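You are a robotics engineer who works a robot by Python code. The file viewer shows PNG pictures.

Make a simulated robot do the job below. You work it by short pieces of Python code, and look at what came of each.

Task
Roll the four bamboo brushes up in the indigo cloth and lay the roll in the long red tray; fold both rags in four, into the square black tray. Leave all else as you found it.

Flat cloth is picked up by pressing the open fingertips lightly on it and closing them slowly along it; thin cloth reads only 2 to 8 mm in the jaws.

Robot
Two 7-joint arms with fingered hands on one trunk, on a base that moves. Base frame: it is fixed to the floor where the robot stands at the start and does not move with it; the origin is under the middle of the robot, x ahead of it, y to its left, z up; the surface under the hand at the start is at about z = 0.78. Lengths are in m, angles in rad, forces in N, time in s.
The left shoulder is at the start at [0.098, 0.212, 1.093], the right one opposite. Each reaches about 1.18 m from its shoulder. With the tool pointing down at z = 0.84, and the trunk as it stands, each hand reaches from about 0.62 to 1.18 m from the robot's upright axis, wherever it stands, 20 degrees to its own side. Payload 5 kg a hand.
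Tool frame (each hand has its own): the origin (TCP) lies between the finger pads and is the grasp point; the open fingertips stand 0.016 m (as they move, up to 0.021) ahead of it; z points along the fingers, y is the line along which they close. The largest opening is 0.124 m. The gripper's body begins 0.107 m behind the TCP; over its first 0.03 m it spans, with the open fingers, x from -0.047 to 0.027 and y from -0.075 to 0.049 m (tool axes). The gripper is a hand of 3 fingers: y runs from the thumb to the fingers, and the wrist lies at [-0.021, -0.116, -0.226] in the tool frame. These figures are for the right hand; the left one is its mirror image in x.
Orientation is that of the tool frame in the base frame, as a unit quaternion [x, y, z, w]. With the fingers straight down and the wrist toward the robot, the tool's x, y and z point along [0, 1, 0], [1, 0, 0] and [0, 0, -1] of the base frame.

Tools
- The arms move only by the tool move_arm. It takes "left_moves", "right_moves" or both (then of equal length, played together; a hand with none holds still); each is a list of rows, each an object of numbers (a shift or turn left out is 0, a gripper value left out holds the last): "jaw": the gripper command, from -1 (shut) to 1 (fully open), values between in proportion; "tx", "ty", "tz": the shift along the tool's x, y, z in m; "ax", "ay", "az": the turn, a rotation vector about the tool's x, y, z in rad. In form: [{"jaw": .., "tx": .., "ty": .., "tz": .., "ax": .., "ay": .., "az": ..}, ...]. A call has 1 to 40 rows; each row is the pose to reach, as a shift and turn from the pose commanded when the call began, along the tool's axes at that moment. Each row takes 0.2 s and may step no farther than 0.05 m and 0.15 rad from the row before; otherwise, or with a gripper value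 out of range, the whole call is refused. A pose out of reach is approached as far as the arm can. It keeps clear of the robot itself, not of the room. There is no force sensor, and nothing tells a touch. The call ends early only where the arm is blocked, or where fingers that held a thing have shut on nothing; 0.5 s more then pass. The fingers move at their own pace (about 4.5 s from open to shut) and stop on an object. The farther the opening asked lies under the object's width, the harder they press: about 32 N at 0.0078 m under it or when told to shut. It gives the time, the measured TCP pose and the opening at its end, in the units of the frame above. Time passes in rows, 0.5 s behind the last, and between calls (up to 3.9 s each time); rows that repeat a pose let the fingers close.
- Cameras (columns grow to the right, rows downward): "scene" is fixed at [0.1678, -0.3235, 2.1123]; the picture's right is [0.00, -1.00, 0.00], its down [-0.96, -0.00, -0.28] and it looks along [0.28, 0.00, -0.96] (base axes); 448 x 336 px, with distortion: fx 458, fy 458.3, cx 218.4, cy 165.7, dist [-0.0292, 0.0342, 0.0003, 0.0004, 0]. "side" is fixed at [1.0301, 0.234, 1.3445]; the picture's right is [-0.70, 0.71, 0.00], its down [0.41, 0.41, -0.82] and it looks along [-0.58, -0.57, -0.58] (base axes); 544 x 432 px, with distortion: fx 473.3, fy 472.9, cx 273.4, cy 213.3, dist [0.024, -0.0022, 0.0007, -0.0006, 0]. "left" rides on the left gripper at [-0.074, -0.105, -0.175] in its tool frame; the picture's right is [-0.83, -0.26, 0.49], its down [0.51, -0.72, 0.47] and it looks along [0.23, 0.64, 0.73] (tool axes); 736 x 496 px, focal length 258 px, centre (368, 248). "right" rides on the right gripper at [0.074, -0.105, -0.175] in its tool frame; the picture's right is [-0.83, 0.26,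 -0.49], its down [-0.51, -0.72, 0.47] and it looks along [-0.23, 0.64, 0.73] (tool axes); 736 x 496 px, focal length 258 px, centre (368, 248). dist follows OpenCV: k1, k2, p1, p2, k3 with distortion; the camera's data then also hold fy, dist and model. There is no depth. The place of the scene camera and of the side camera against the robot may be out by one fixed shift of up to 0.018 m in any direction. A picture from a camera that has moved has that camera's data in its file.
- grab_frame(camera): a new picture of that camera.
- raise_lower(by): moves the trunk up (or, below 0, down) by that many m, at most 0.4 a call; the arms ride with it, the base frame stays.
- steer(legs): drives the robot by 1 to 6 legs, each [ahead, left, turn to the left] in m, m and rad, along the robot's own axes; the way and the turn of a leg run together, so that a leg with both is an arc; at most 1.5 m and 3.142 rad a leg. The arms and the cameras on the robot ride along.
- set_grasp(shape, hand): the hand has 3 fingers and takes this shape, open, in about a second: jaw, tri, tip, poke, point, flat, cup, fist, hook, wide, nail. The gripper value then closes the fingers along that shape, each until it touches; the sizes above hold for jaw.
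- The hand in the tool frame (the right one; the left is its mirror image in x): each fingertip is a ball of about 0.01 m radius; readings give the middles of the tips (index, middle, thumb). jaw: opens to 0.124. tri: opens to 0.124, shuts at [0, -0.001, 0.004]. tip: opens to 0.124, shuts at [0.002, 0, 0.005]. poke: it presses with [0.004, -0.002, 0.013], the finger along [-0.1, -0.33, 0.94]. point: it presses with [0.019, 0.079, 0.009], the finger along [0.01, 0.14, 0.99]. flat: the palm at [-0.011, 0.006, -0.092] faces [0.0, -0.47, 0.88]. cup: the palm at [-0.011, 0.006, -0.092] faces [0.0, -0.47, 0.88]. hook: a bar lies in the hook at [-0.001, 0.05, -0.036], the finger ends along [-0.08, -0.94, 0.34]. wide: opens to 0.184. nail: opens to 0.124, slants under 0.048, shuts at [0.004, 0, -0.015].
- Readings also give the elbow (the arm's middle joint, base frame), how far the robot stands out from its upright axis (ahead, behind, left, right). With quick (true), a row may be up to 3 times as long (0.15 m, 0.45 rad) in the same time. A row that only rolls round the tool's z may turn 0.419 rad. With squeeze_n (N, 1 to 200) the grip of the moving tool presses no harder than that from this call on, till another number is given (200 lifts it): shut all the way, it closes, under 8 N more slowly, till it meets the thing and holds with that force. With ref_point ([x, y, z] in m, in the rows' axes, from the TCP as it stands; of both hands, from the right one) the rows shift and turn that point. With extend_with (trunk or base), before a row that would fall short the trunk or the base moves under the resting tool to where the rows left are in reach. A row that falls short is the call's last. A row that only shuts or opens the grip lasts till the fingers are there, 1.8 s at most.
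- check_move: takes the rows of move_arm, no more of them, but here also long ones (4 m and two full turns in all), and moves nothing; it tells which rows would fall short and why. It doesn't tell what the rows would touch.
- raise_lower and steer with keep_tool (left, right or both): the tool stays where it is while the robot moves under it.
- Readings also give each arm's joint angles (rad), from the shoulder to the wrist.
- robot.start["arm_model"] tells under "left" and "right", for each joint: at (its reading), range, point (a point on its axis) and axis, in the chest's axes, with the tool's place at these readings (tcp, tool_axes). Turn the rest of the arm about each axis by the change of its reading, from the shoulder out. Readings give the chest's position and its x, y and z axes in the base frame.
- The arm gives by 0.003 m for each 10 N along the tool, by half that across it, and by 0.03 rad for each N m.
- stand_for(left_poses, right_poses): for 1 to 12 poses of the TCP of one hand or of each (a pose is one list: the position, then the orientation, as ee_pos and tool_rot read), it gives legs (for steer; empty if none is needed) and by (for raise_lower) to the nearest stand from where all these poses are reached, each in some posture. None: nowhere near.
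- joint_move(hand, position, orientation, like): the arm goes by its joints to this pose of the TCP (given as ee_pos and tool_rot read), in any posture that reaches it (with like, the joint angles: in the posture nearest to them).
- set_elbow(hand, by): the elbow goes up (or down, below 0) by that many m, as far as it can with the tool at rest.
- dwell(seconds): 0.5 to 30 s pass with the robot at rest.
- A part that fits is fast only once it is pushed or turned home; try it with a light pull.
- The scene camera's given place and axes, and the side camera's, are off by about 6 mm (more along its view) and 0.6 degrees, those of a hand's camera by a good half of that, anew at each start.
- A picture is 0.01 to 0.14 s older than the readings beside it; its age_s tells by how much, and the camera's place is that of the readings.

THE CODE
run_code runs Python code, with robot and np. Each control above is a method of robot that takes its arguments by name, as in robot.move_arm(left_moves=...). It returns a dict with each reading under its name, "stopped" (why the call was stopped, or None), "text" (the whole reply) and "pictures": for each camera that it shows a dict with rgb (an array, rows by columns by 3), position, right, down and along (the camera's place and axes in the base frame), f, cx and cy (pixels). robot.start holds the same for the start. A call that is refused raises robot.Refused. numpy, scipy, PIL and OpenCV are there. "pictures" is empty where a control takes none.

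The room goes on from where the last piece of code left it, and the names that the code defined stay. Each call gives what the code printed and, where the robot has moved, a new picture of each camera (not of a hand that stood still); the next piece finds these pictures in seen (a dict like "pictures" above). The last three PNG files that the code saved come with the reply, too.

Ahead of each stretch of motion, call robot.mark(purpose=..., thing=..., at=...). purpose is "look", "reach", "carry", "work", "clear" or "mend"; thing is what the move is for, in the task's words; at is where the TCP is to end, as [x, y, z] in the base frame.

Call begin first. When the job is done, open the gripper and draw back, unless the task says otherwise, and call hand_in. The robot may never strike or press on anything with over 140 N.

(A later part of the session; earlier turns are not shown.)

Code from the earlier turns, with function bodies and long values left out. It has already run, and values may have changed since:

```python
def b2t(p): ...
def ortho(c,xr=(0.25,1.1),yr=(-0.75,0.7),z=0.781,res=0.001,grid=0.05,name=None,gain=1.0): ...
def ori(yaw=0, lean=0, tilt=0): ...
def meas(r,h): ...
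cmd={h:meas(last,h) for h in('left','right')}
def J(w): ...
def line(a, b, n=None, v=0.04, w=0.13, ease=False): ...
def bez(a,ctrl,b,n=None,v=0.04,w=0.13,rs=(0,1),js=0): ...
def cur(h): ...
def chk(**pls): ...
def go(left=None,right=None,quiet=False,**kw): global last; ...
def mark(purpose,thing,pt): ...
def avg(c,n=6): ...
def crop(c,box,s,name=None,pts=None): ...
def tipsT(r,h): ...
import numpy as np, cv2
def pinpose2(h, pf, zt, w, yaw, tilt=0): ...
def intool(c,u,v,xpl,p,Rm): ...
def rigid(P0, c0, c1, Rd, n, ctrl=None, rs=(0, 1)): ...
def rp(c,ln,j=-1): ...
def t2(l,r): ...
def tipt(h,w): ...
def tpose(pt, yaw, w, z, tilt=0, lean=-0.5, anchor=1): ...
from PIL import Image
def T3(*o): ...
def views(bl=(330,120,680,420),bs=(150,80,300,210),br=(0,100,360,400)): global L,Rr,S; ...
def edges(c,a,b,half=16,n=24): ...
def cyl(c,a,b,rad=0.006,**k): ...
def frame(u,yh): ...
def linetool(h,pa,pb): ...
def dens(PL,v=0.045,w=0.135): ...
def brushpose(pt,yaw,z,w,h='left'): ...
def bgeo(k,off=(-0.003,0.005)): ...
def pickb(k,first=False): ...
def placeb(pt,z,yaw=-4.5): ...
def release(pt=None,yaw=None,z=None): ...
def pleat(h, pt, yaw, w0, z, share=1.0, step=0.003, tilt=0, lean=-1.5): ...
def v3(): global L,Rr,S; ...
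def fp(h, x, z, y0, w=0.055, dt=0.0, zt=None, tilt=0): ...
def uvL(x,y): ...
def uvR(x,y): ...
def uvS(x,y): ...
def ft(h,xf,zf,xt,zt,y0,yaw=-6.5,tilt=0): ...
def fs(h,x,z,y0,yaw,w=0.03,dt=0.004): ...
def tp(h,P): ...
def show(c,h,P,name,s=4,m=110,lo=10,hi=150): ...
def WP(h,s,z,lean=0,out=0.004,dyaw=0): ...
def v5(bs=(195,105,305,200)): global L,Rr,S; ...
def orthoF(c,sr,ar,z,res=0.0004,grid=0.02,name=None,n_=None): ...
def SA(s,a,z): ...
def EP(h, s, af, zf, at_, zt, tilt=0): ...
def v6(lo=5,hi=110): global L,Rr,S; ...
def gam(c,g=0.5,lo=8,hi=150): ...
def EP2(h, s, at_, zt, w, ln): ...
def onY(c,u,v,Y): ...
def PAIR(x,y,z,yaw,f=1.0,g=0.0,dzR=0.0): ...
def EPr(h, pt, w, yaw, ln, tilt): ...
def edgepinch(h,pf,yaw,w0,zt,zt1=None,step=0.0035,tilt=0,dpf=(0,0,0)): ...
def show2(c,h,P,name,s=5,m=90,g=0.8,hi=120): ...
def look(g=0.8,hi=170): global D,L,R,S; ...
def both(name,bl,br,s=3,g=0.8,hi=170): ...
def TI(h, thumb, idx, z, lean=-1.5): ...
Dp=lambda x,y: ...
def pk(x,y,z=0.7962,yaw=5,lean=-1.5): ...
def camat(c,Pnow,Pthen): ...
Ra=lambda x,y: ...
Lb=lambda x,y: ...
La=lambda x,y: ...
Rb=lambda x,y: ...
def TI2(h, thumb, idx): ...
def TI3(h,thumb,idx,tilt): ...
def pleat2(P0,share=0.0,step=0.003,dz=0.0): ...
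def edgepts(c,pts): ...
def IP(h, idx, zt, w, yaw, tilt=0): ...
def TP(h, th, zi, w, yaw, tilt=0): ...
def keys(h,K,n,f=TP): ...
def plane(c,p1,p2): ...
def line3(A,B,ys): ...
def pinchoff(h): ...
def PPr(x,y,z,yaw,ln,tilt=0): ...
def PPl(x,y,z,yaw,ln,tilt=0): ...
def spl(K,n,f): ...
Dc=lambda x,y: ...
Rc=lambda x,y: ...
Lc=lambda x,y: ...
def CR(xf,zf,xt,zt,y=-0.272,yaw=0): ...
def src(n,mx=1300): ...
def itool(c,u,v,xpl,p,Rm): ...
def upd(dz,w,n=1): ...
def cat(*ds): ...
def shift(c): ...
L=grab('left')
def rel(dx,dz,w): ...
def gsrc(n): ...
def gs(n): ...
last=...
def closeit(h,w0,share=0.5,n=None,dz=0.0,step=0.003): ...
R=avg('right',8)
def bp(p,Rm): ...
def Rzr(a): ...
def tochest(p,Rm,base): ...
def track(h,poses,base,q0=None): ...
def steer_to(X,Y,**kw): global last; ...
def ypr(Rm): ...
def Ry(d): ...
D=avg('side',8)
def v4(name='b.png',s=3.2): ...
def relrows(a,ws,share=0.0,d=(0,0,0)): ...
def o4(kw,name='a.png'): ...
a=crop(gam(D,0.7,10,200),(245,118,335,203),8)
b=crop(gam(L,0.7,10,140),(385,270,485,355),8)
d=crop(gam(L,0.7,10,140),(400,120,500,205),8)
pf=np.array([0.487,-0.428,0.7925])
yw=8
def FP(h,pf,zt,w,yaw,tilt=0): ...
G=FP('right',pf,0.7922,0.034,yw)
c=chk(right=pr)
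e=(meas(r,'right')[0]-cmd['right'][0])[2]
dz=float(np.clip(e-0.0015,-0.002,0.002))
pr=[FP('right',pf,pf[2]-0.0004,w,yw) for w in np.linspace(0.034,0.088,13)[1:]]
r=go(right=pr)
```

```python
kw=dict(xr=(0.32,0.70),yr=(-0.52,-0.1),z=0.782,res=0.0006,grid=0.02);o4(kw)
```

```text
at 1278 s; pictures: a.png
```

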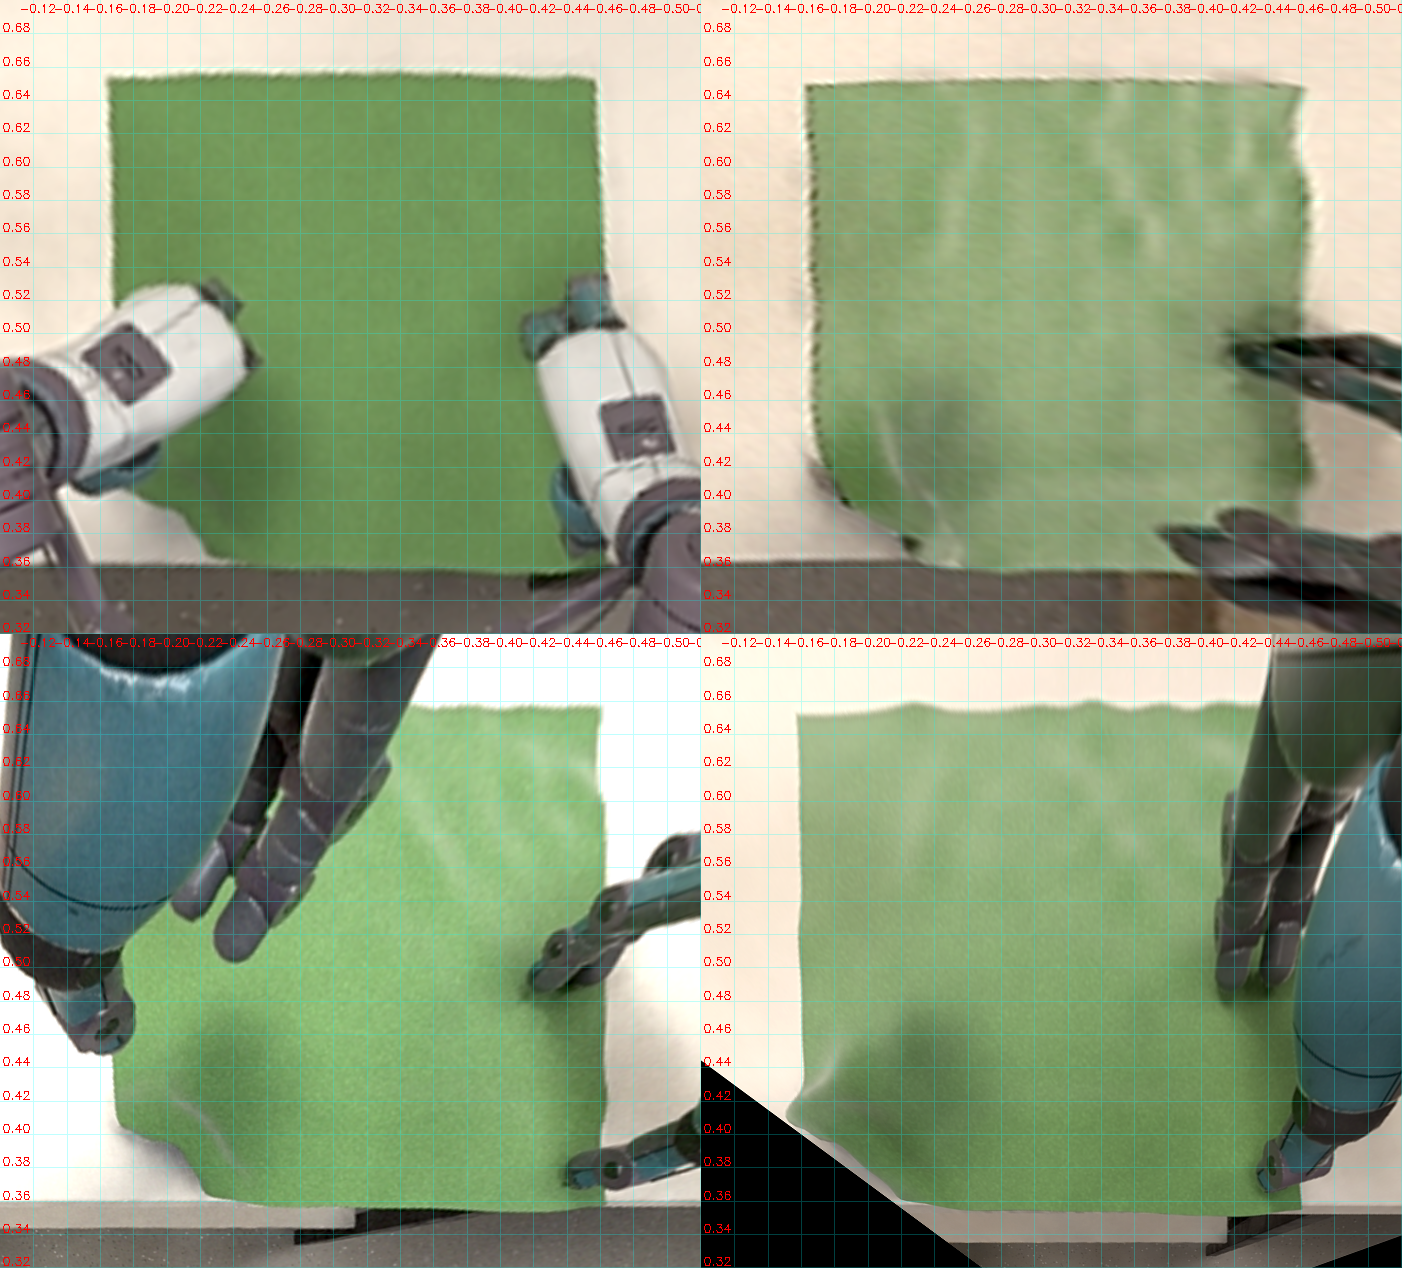

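```python
WM=0.038
HL=(np.array([0.380,-0.315,0.818]),ori(-90,-1.0,0),J(WM));HR=(np.array([0.627,-0.306,0.816]),ori(90,-1.0,0),J(WM))
a=cur('right');up=[(a[0]+[0,0,0.006],a[1],a[2]),(a[0]+[0.002,0,0.018],a[1],a[2])]
pr=up+bez(up[-1],[a[0]+[0.03,0,0.07],(0.60,-0.36,0.88),HR[0]+[0,0,0.04]],HR,n=17,rs=(0.03,0.92))
pl=[cur('left')]*5+bez(cur('left'),[(0.39,-0.26,0.89),HL[0]+[0,0,0.04]],HL,n=14,rs=(0,0.85))
c=chk(left=pl,right=pr)
if 'every row' in c['text']:
    mark('reach','green rag, middle line',HR[0])
    r=go(left=pl,right=pr);look();o4(kw);print(tipsT(r,'left'),tipsT(r,'right'))
```

```text
CHECK every row is in reach
left fingertips at the last pose, as now bent (base frame): [[0.203, -0.464, 0.813], [0.225, -0.474, 0.813], [0.235, -0.413, 0.814]]
right fingertips at the last pose, as now bent (base frame): [[0.464, -0.479, 0.812], [0.487, -0.489, 0.812], [0.428, -0.586, 0.812]]
t 1282.7 left at [ 0.3801 -0.315   0.8179] err mm [ 0.1 -0.  -0.1] rot [ 0.003 -0.001  0.004] w 0.0387 tips [[-0.0084, 0.0291, 0.0053], [0.0158, 0.0288, 0.0046], [0.0003, -0.0298, 0.0028]]
t 1282.7 right at [ 0.6261 -0.3055  0.8172] err mm [-0.9  0.5  1.2] rot [-0.001 -0.003  0.   ] w 0.0365 tips [[0.0095, 0.0284, 0.0057], [-0.015, 0.0277, 0.0051], [0.0003, -0.0299, 0.004]]
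[[ 0.3718 -0.3442  0.813 ]
 [ 0.396  -0.3438  0.8137]
 [ 0.3803 -0.2853  0.8147]] [[ 0.6166 -0.277   0.812 ]
 [ 0.6411 -0.2777  0.8126]
 [ 0.6258 -0.3353  0.8127]]
at 1283 s; pictures: scene, right, left, side, a.png
```

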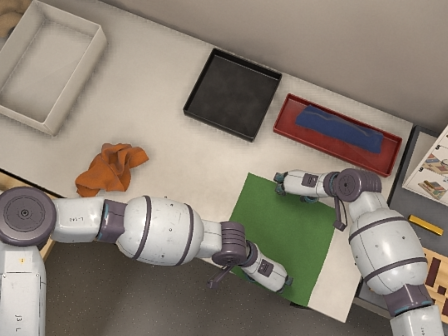

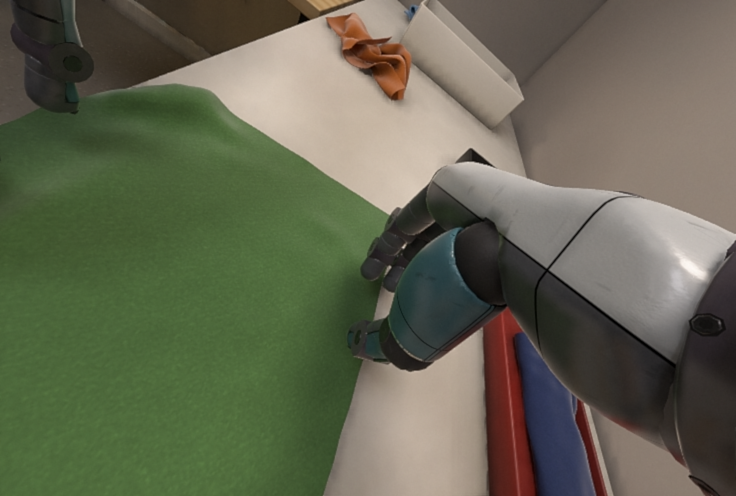

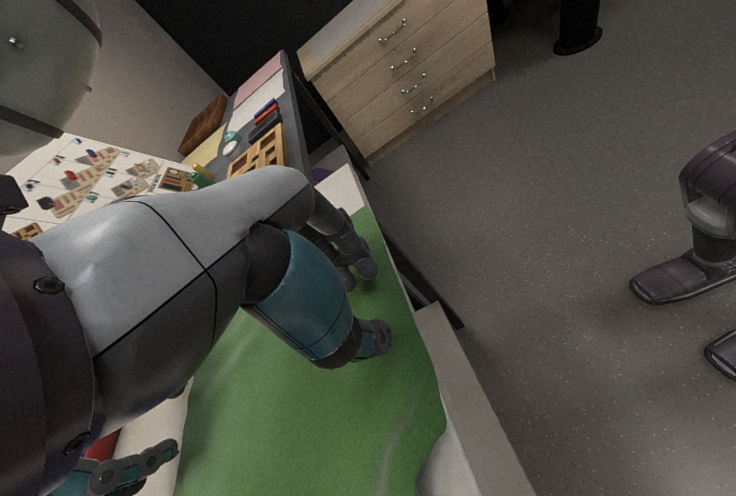

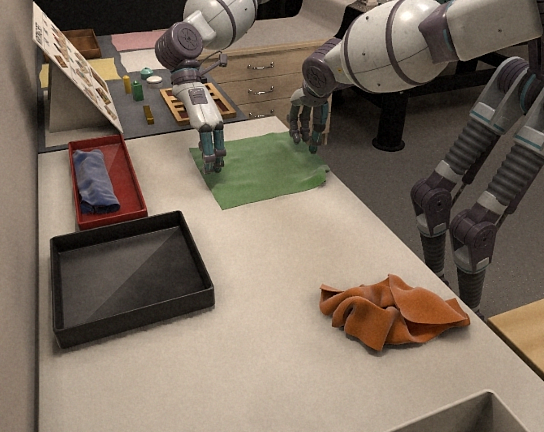

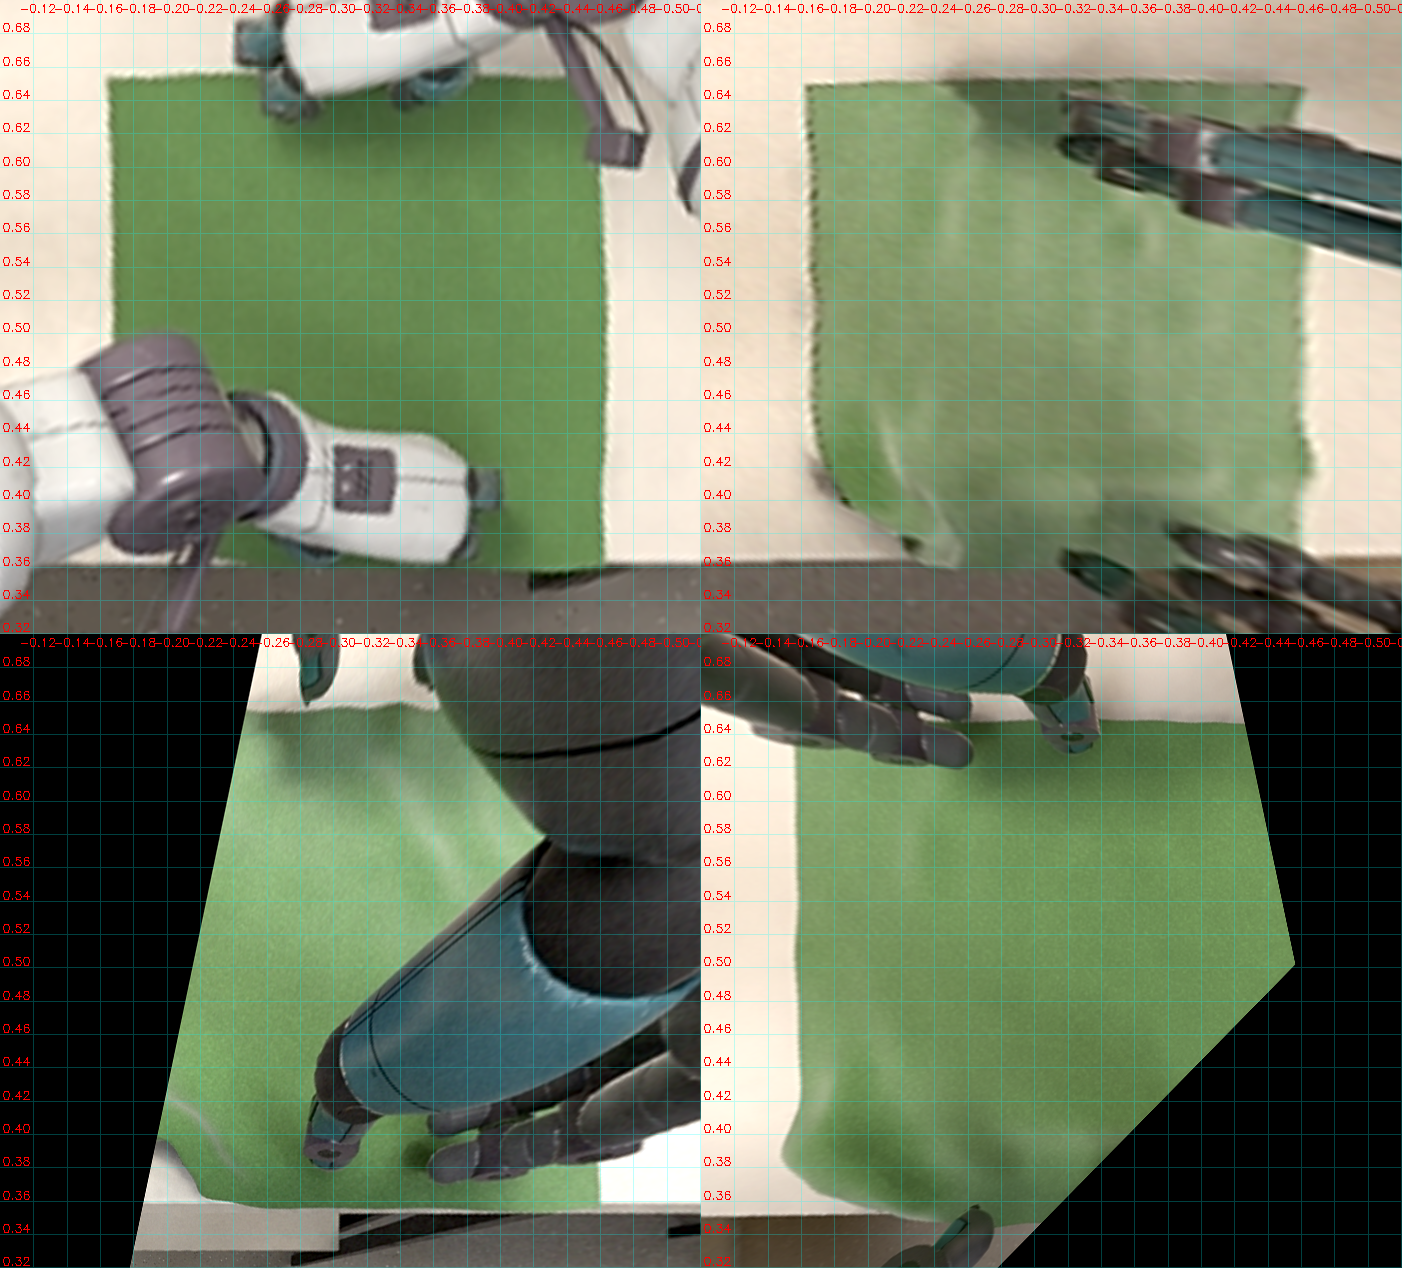

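```python
S=avg('scene',10)
TL,TR=tipsT(last,'left'),tipsT(last,'right')
def odots(c,xr,yr,z,res,pts,name=None,g=(0.8,10,220),rad=0.01):
    im=ortho(gam(c,*g),xr=xr,yr=yr,z=z,res=res,grid=0.02).copy()
    o=b2t(c['position'])
    for p in pts:
        q=o+(p-o)*(z-o[2])/(p[2]-o[2]);cv2.circle(im,(int((yr[1]-q[1])/res),int((xr[1]-q[0])/res)),int(rad/res*(z-o[2])/(p[2]-o[2])),(255,255,0),1)
    if name: Image.fromarray(im).save(name)
    return im
a=odots(S,(0.59,0.71),(-0.48,-0.14),0.782,0.00025,TR);b=odots(S,(0.33,0.45),(-0.48,-0.14),0.782,0.00025,TL)
Image.fromarray(np.vstack([a,b])).save('a.png')
a=odots(R,(0.59,0.71),(-0.48,-0.14),0.781,0.00025,TR,g=(0.8,10,200));b=odots(L,(0.33,0.45),(-0.48,-0.14),0.781,0.00025,TL,g=(0.8,10,160))
Image.fromarray(np.vstack([a,b])).save('b.png')
```

```text
at 1283 s; pictures: a.png, b.png
```

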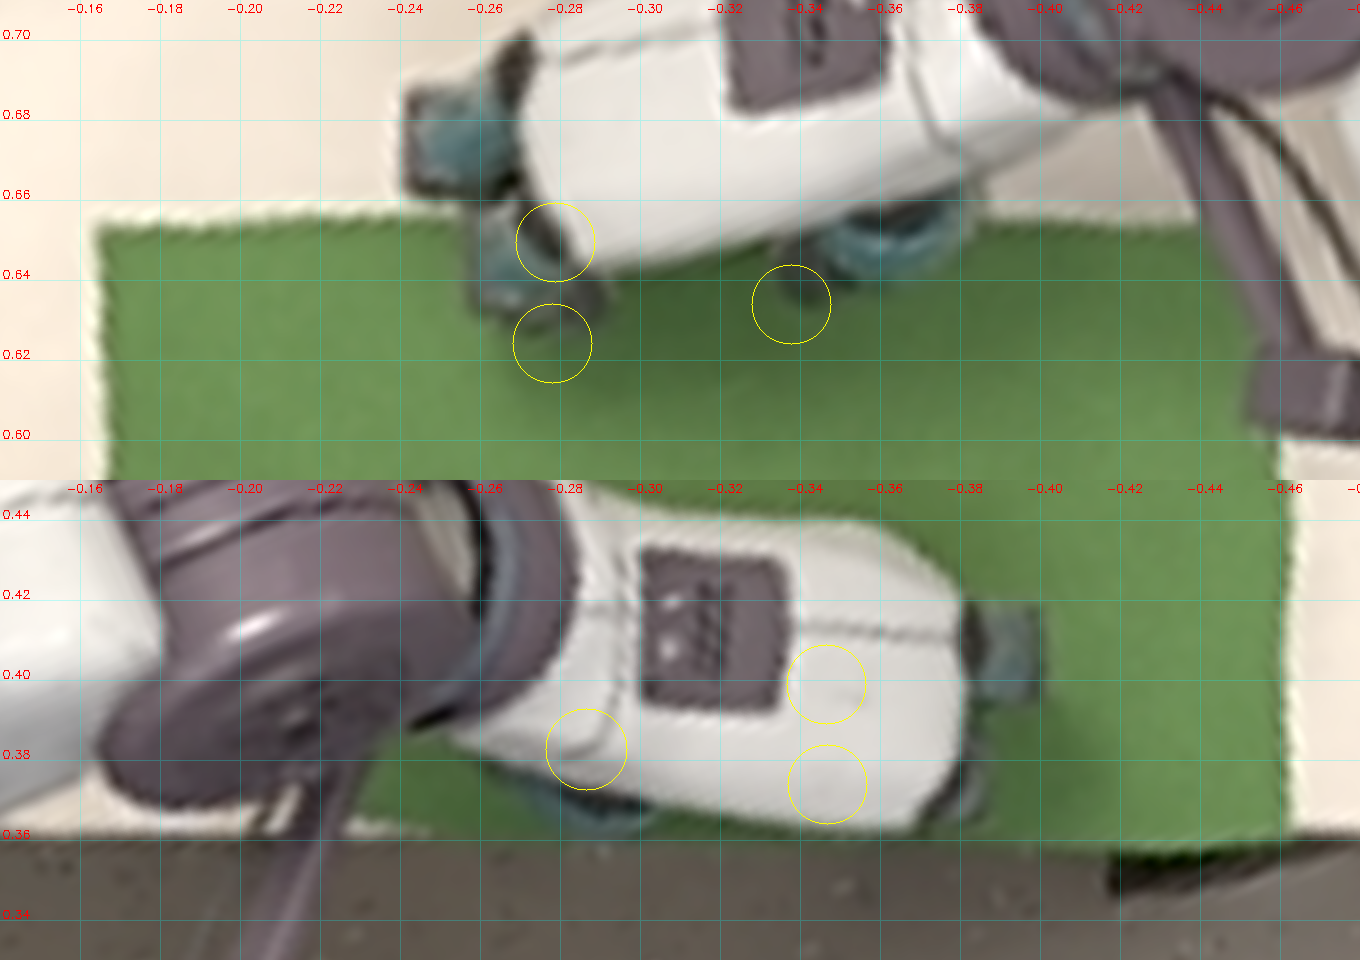

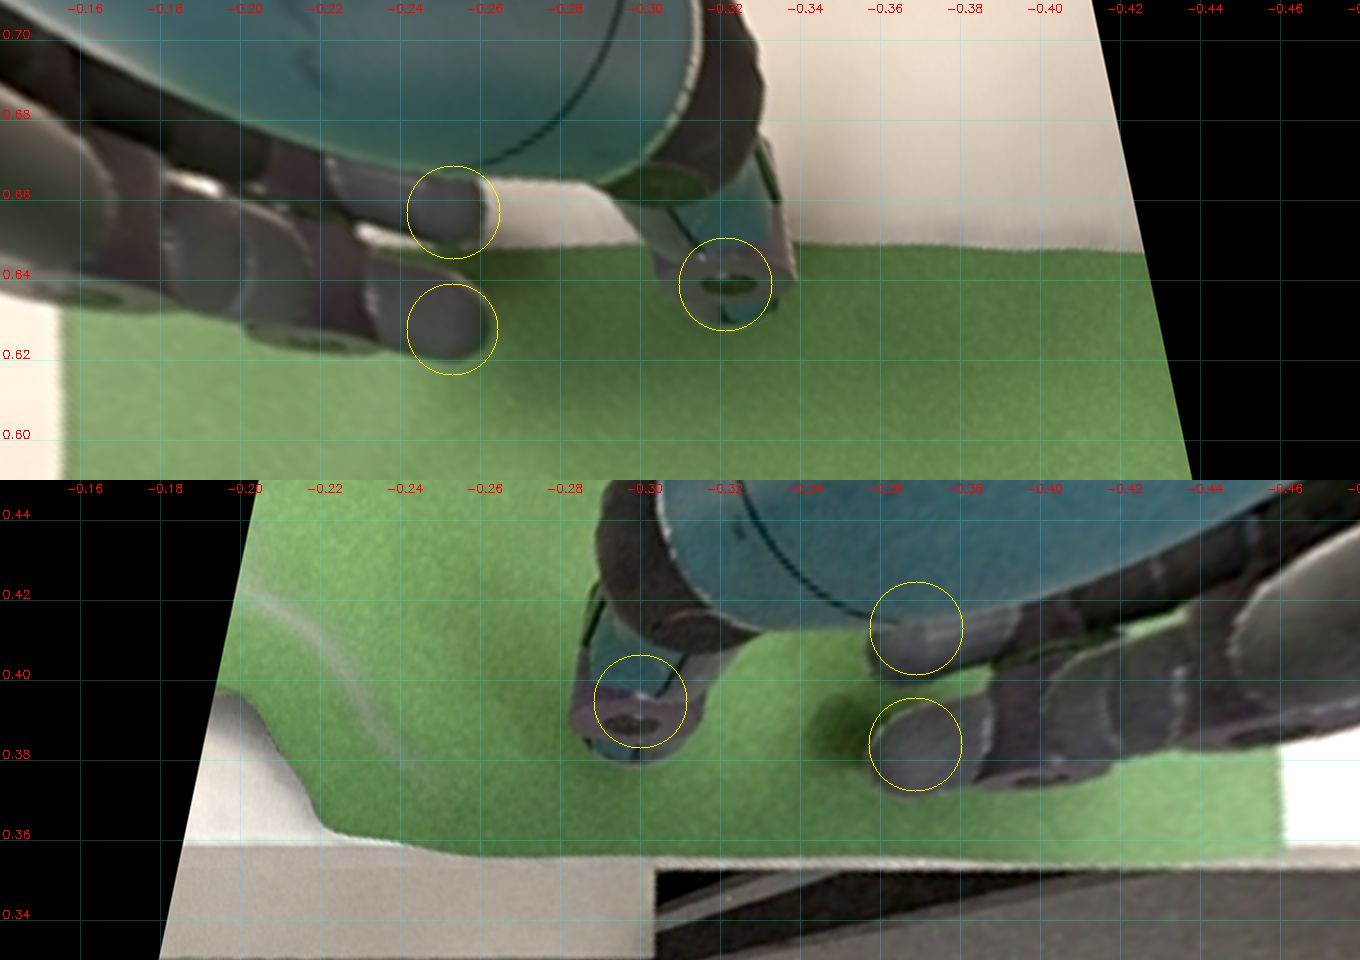

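```python
GL=(np.array([0.380,-0.313,0.7955]),ori(-90,-1.5,0),J(WM));GR=(np.array([0.625,-0.306,0.7935]),ori(90,-1.2,0),J(WM))
print(tp('left',GL),tp('right',GR))
mark('reach','green rag, middle line',GR[0])
r=go(left=line(cur('left'),GL,n=5,ease=True),right=line(cur('right'),GR,n=5,ease=True));print(tipsT(r,'left'),tipsT(r,'right'))
```

```text
[[ 0.371  -0.3416  0.7912]
 [ 0.3963 -0.3421  0.7913]
 [ 0.38   -0.2831  0.7909]] [[ 0.616  -0.2774  0.7891]
 [ 0.6413 -0.2769  0.7891]
 [ 0.625  -0.3359  0.7891]]
t 1284.3 left at [ 0.3806 -0.3136  0.7986] err mm [ 0.6 -0.6  3.1] rot [0.005 0.002 0.004] w 0.0394 tips [[-0.0084, 0.0291, 0.0053], [0.0158, 0.0288, 0.0046], [0.0003, -0.0298, 0.0028]]
t 1284.3 right at [ 0.624  -0.3054  0.7957] err mm [-1.   0.6  2.2] rot [-0.006 -0.003  0.   ] w 0.0365 tips [[0.0095, 0.0284, 0.0057], [-0.015, 0.0277, 0.0051], [0.0003, -0.0299, 0.004]]
[[ 0.3723 -0.3429  0.7939]
 [ 0.3965 -0.3424  0.7946]
 [ 0.3807 -0.2839  0.7952]] [[ 0.6146 -0.2769  0.7904]
 [ 0.6391 -0.2776  0.7911]
 [ 0.6238 -0.3352  0.7913]]
at 1284 s; pictures: scene, right, left, side
```

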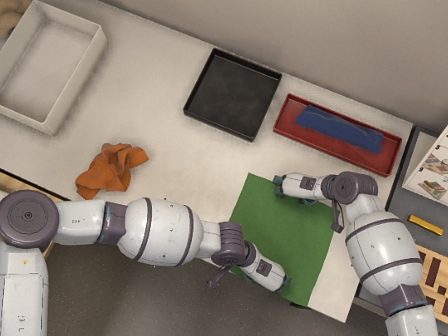

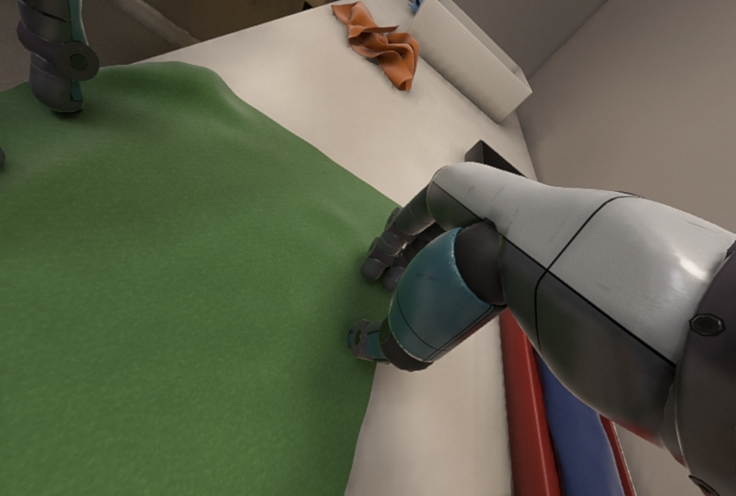

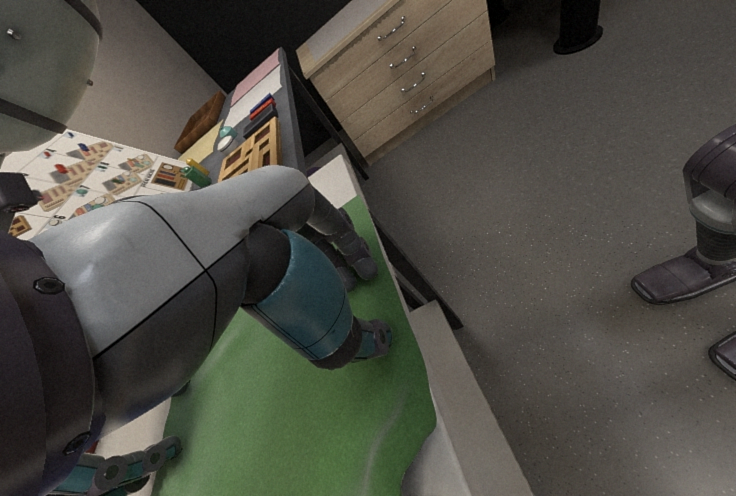

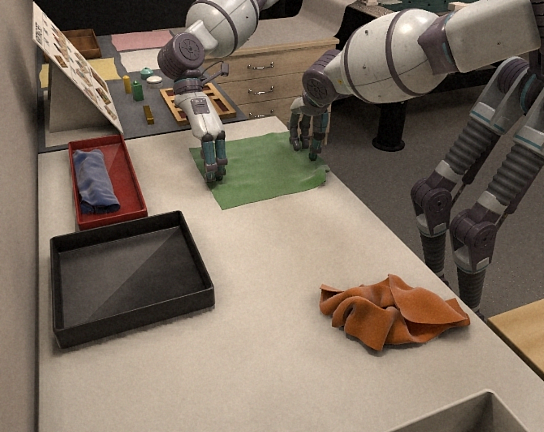

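```python
mark('work','green rag, first fold',GR[0])
ws=np.linspace(WM,0.02,7)[1:]
r=go(left=[(GL[0]+[0,0,0.0003],ori(-90,-2.0,0),J(w)) for w in ws],right=[(GR[0],ori(90,-1.6,0),J(w)) for w in ws]);print(tipsT(r,'left'),tipsT(r,'right'))
look();o4(kw)
```

```text
t 1287.6 left at [ 0.3805 -0.3135  0.7976] err mm [ 0.5 -0.5  1.8] rot [-0.002 -0.001  0.004] w 0.0146 tips [[-0.009, 0.0154, 0.0041], [0.0166, 0.0177, 0.0038], [-0.0011, -0.0127, 0.002]]
t 1287.6 right at [ 0.6244 -0.3055  0.795 ] err mm [-0.6  0.5  1.5] rot [ 0.002 -0.004  0.   ] w 0.0189 tips [[0.0094, 0.0175, 0.0043], [-0.0146, 0.0187, 0.0039], [0.0005, -0.0161, 0.0022]]
[[ 0.3716 -0.3291  0.7941]
 [ 0.3972 -0.3313  0.7945]
 [ 0.3794 -0.3009  0.7951]] [[ 0.615  -0.2879  0.7912]
 [ 0.639  -0.2867  0.7917]
 [ 0.6239 -0.3215  0.7923]]
at 1288 s; pictures: scene, right, left, side, a.png
```

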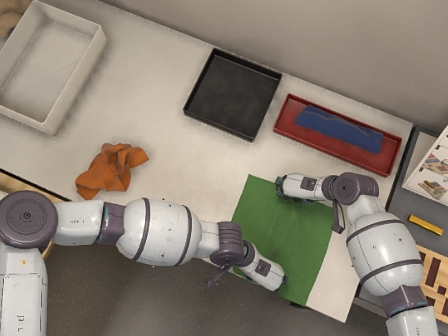

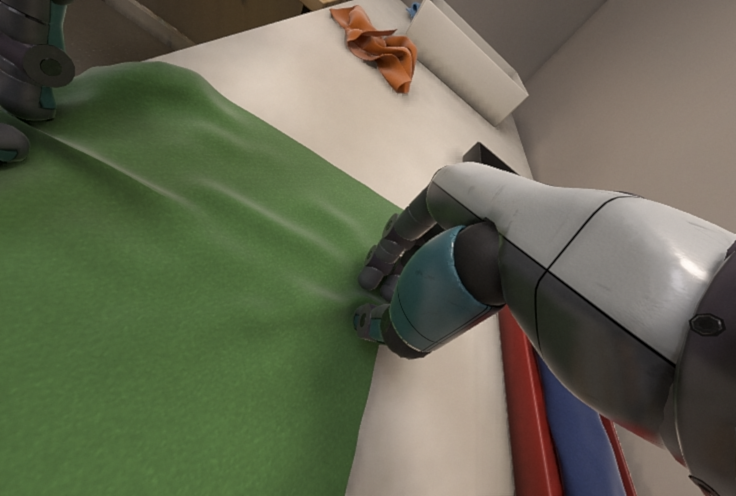

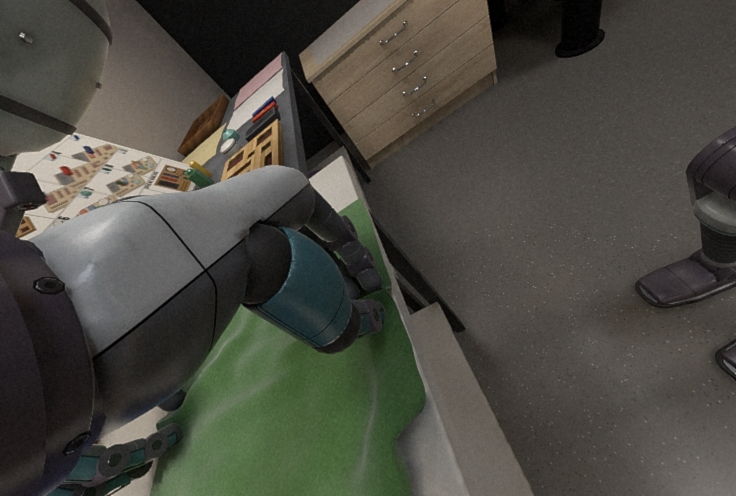

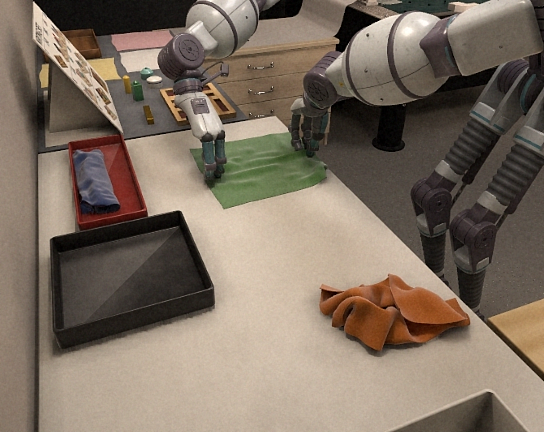

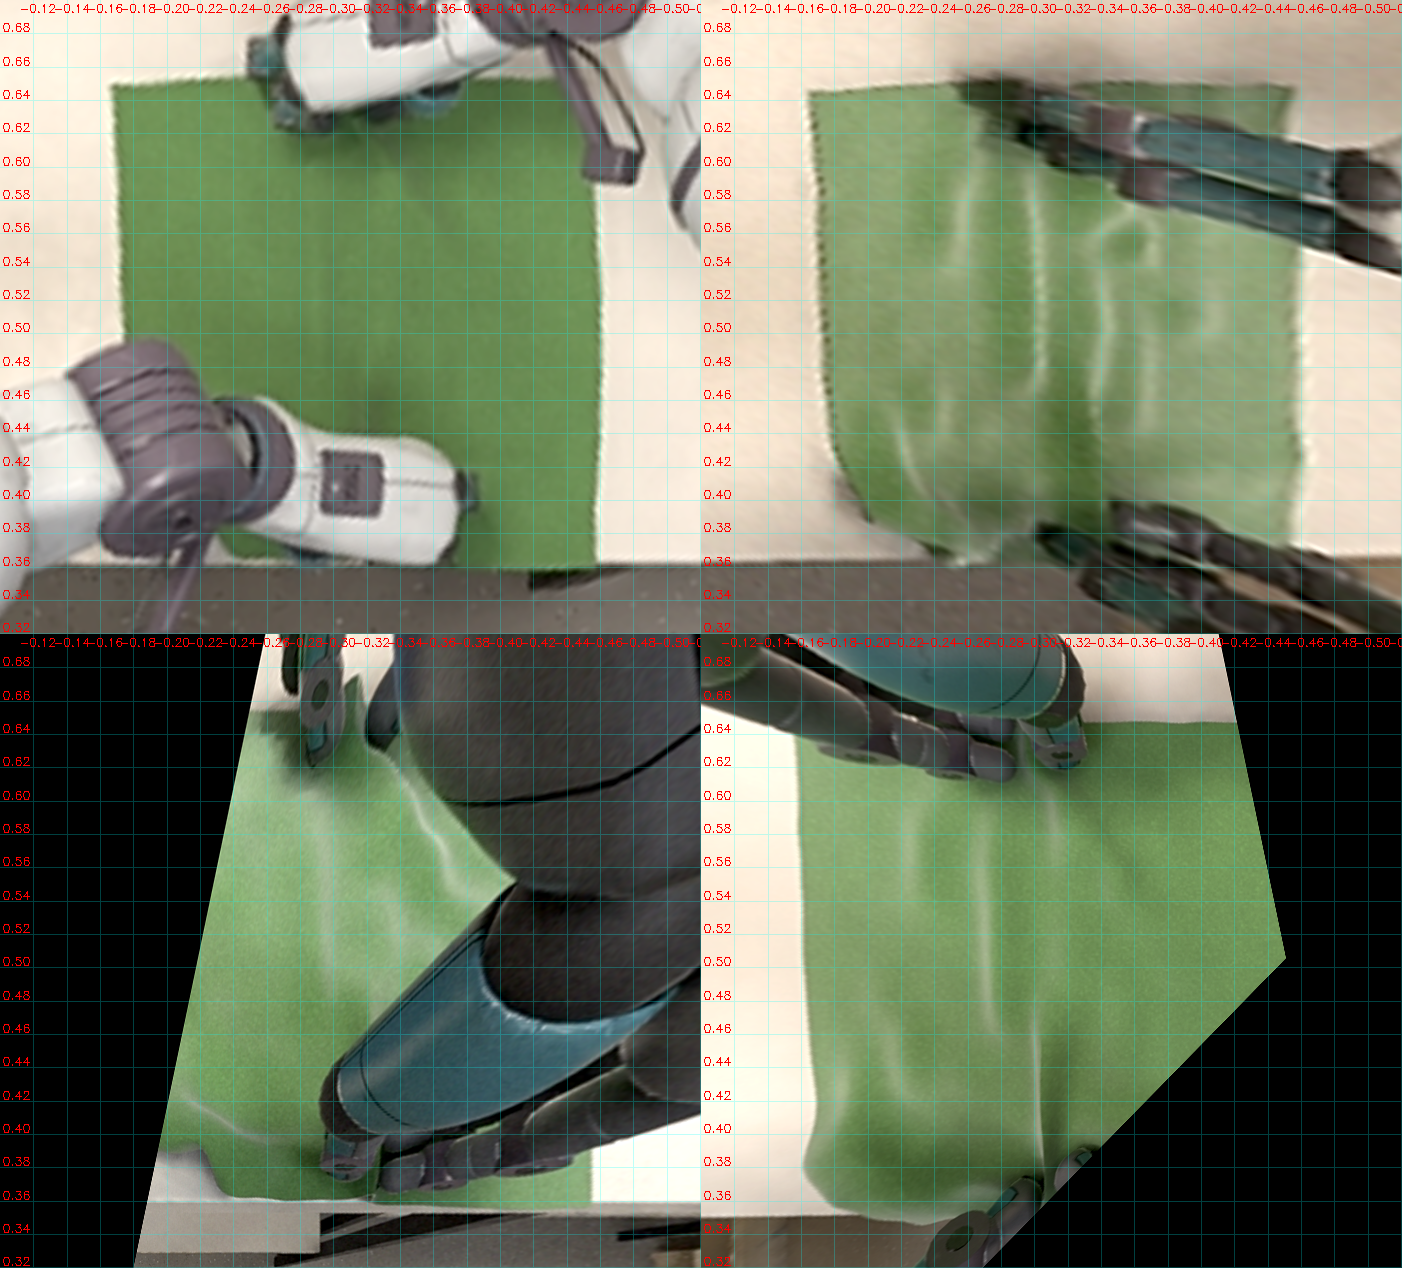

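```python
ws=[0.017,0.014,0.011,0.008]
pl=[(cur('left')[0],cur('left')[1],J(w)) for w in ws]+[(cur('left')[0],cur('left')[1],-1)]*2
pr=[(cur('right')[0],cur('right')[1],J(w)) for w in ws]+[(cur('right')[0],cur('right')[1],-1)]*2
r=go(left=pl,right=pr,squeeze_n=20)
aL,aR=cur('left'),cur('right')
bL=(np.array([0.354,-0.385,0.965]),ori(-90,-2,0),-1);bR=(np.array([0.601,-0.378,0.962]),ori(90,0,0),-1)
pl=bez(aL,[aL[0]+[0,0,0.06],aL[0]+[-0.008,-0.02,0.13]],bL,n=12);pr=bez(aR,[aR[0]+[0.001,0,0.06],aR[0]+[-0.006,-0.02,0.13]],bR,n=12)
c=chk(left=pl,right=pr)
if 'every row' in c['text']:
    mark('work','green rag, first fold',bR[0])
    r=go(left=pl,right=pr);look()
    crop(gam(D,0.7,10,200),(170,30,350,210),6,'a.png')
```

```text
t 1290.5 left at [ 0.3804 -0.3128  0.7973] err mm [0.4 0.2 1.5] rot [-0.002 -0.001  0.004] w 0.0062 tips [[-0.0071, 0.0116, 0.0037], [0.0163, 0.0082, 0.003], [-0.0011, -0.0081, 0.0025]]
t 1290.5 right at [ 0.6243 -0.306   0.7949] err mm [-0.7  0.   1.4] rot [ 0.004 -0.006  0.   ] w 0.0044 tips [[0.0079, 0.0106, 0.0047], [-0.0152, 0.0069, 0.004], [0.0009, -0.007, 0.0007]]
CHECK every row is in reach
left fingertips at the last pose, as now bent (base frame): [[0.158, -0.502, 0.961], [0.181, -0.509, 0.962], [0.172, -0.487, 0.962]]
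right fingertips at the last pose, as now bent (base frame): [[0.396, -0.574, 0.958], [0.415, -0.587, 0.959], [0.396, -0.593, 0.961]]
t 1294.2 left at [ 0.3543 -0.3855  0.9643] err mm [ 0.3 -0.5 -0.7] rot [-0.002 -0.001  0.004] w 0.0061 tips [[-0.0081, 0.0128, 0.004], [0.0155, 0.0075, 0.0031], [-0.0011, -0.0081, 0.0025]]
t 1294.2 right at [ 0.6003 -0.3782  0.9627] err mm [-0.7 -0.2  0.7] rot [0.004 0.001 0.   ] w 0.0023 tips [[0.0098, 0.011, 0.005], [-0.0158, 0.0072, 0.0027], [0.0011, -0.0065, 0.0026]]
at 1297 s; pictures: scene, right, left, side, a.png
```

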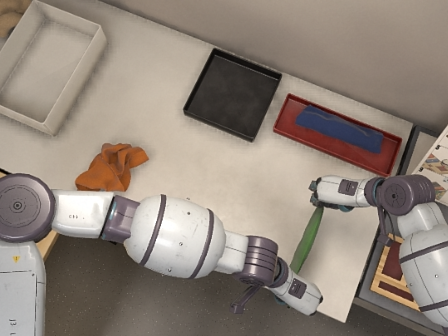

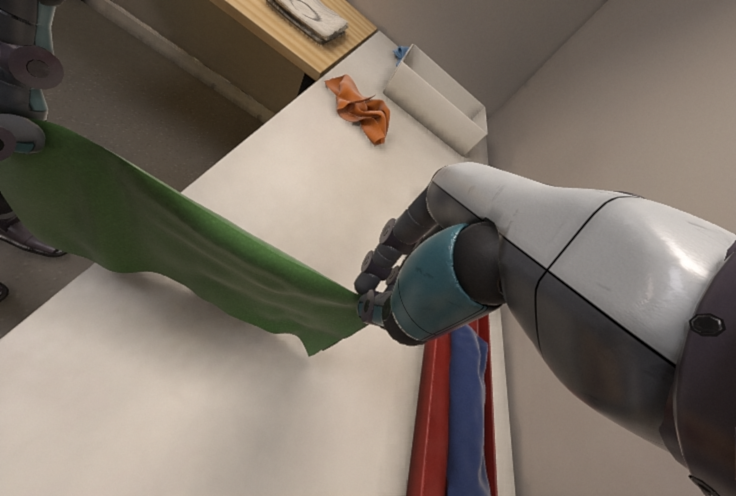

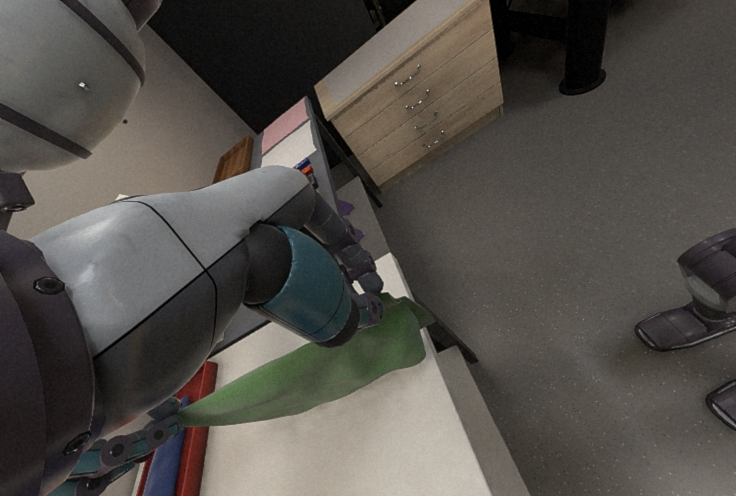

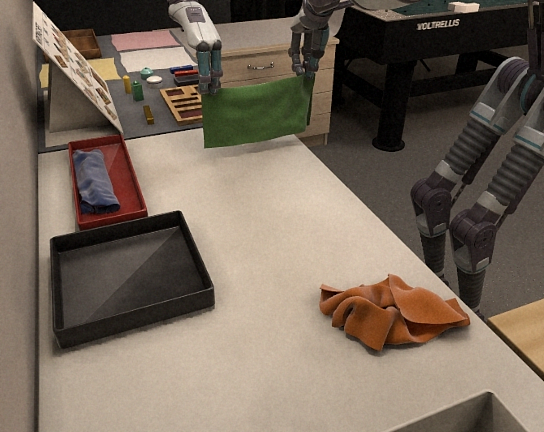

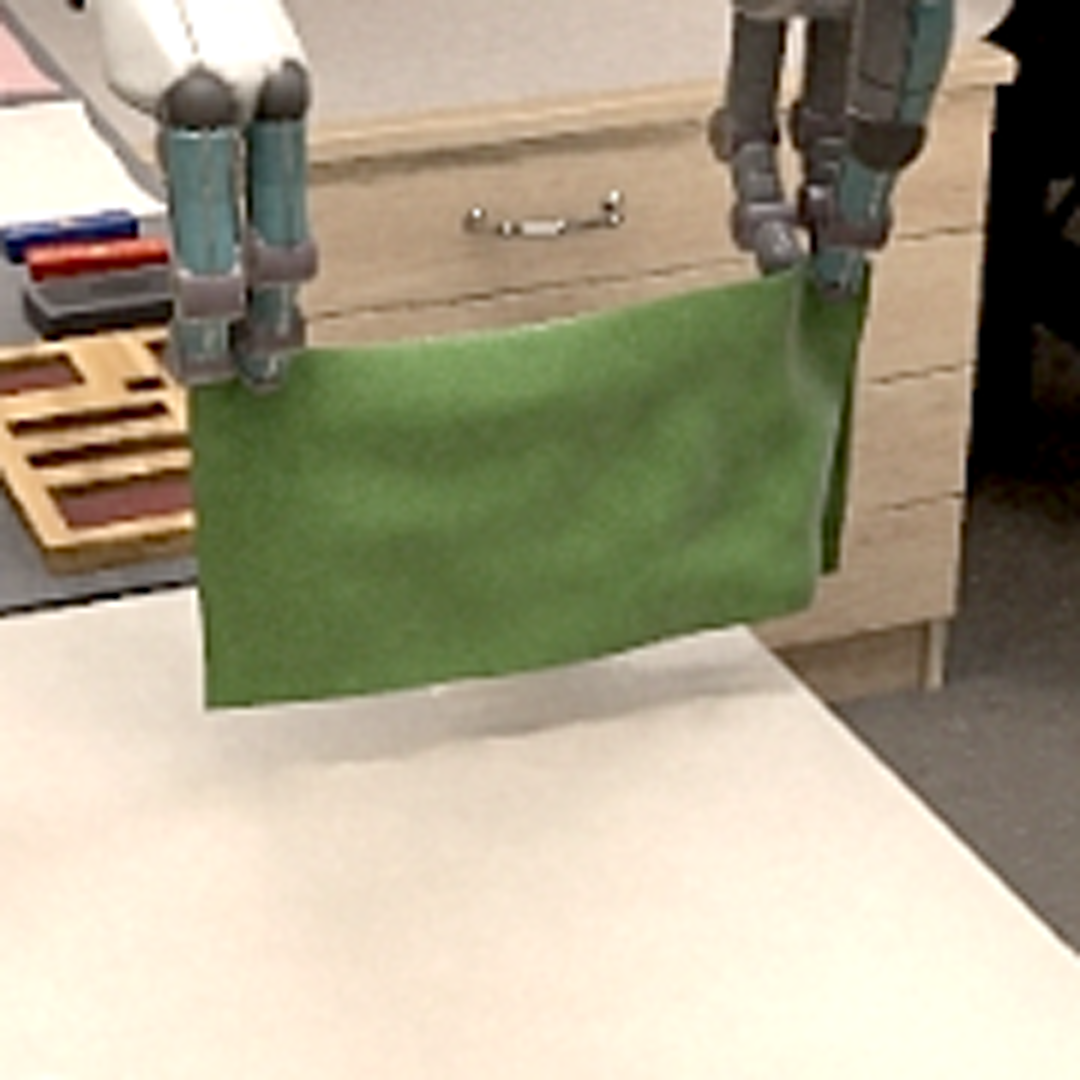

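```python
L=avg('left',8)
crop(gam(L,0.7,10,140),(340,275,460,395),9,'a.png');crop(gam(R,0.7,10,160),(0,110,380,380),3.5,'b.png');
```

```text
at 1302 s; pictures: a.png, b.png
```

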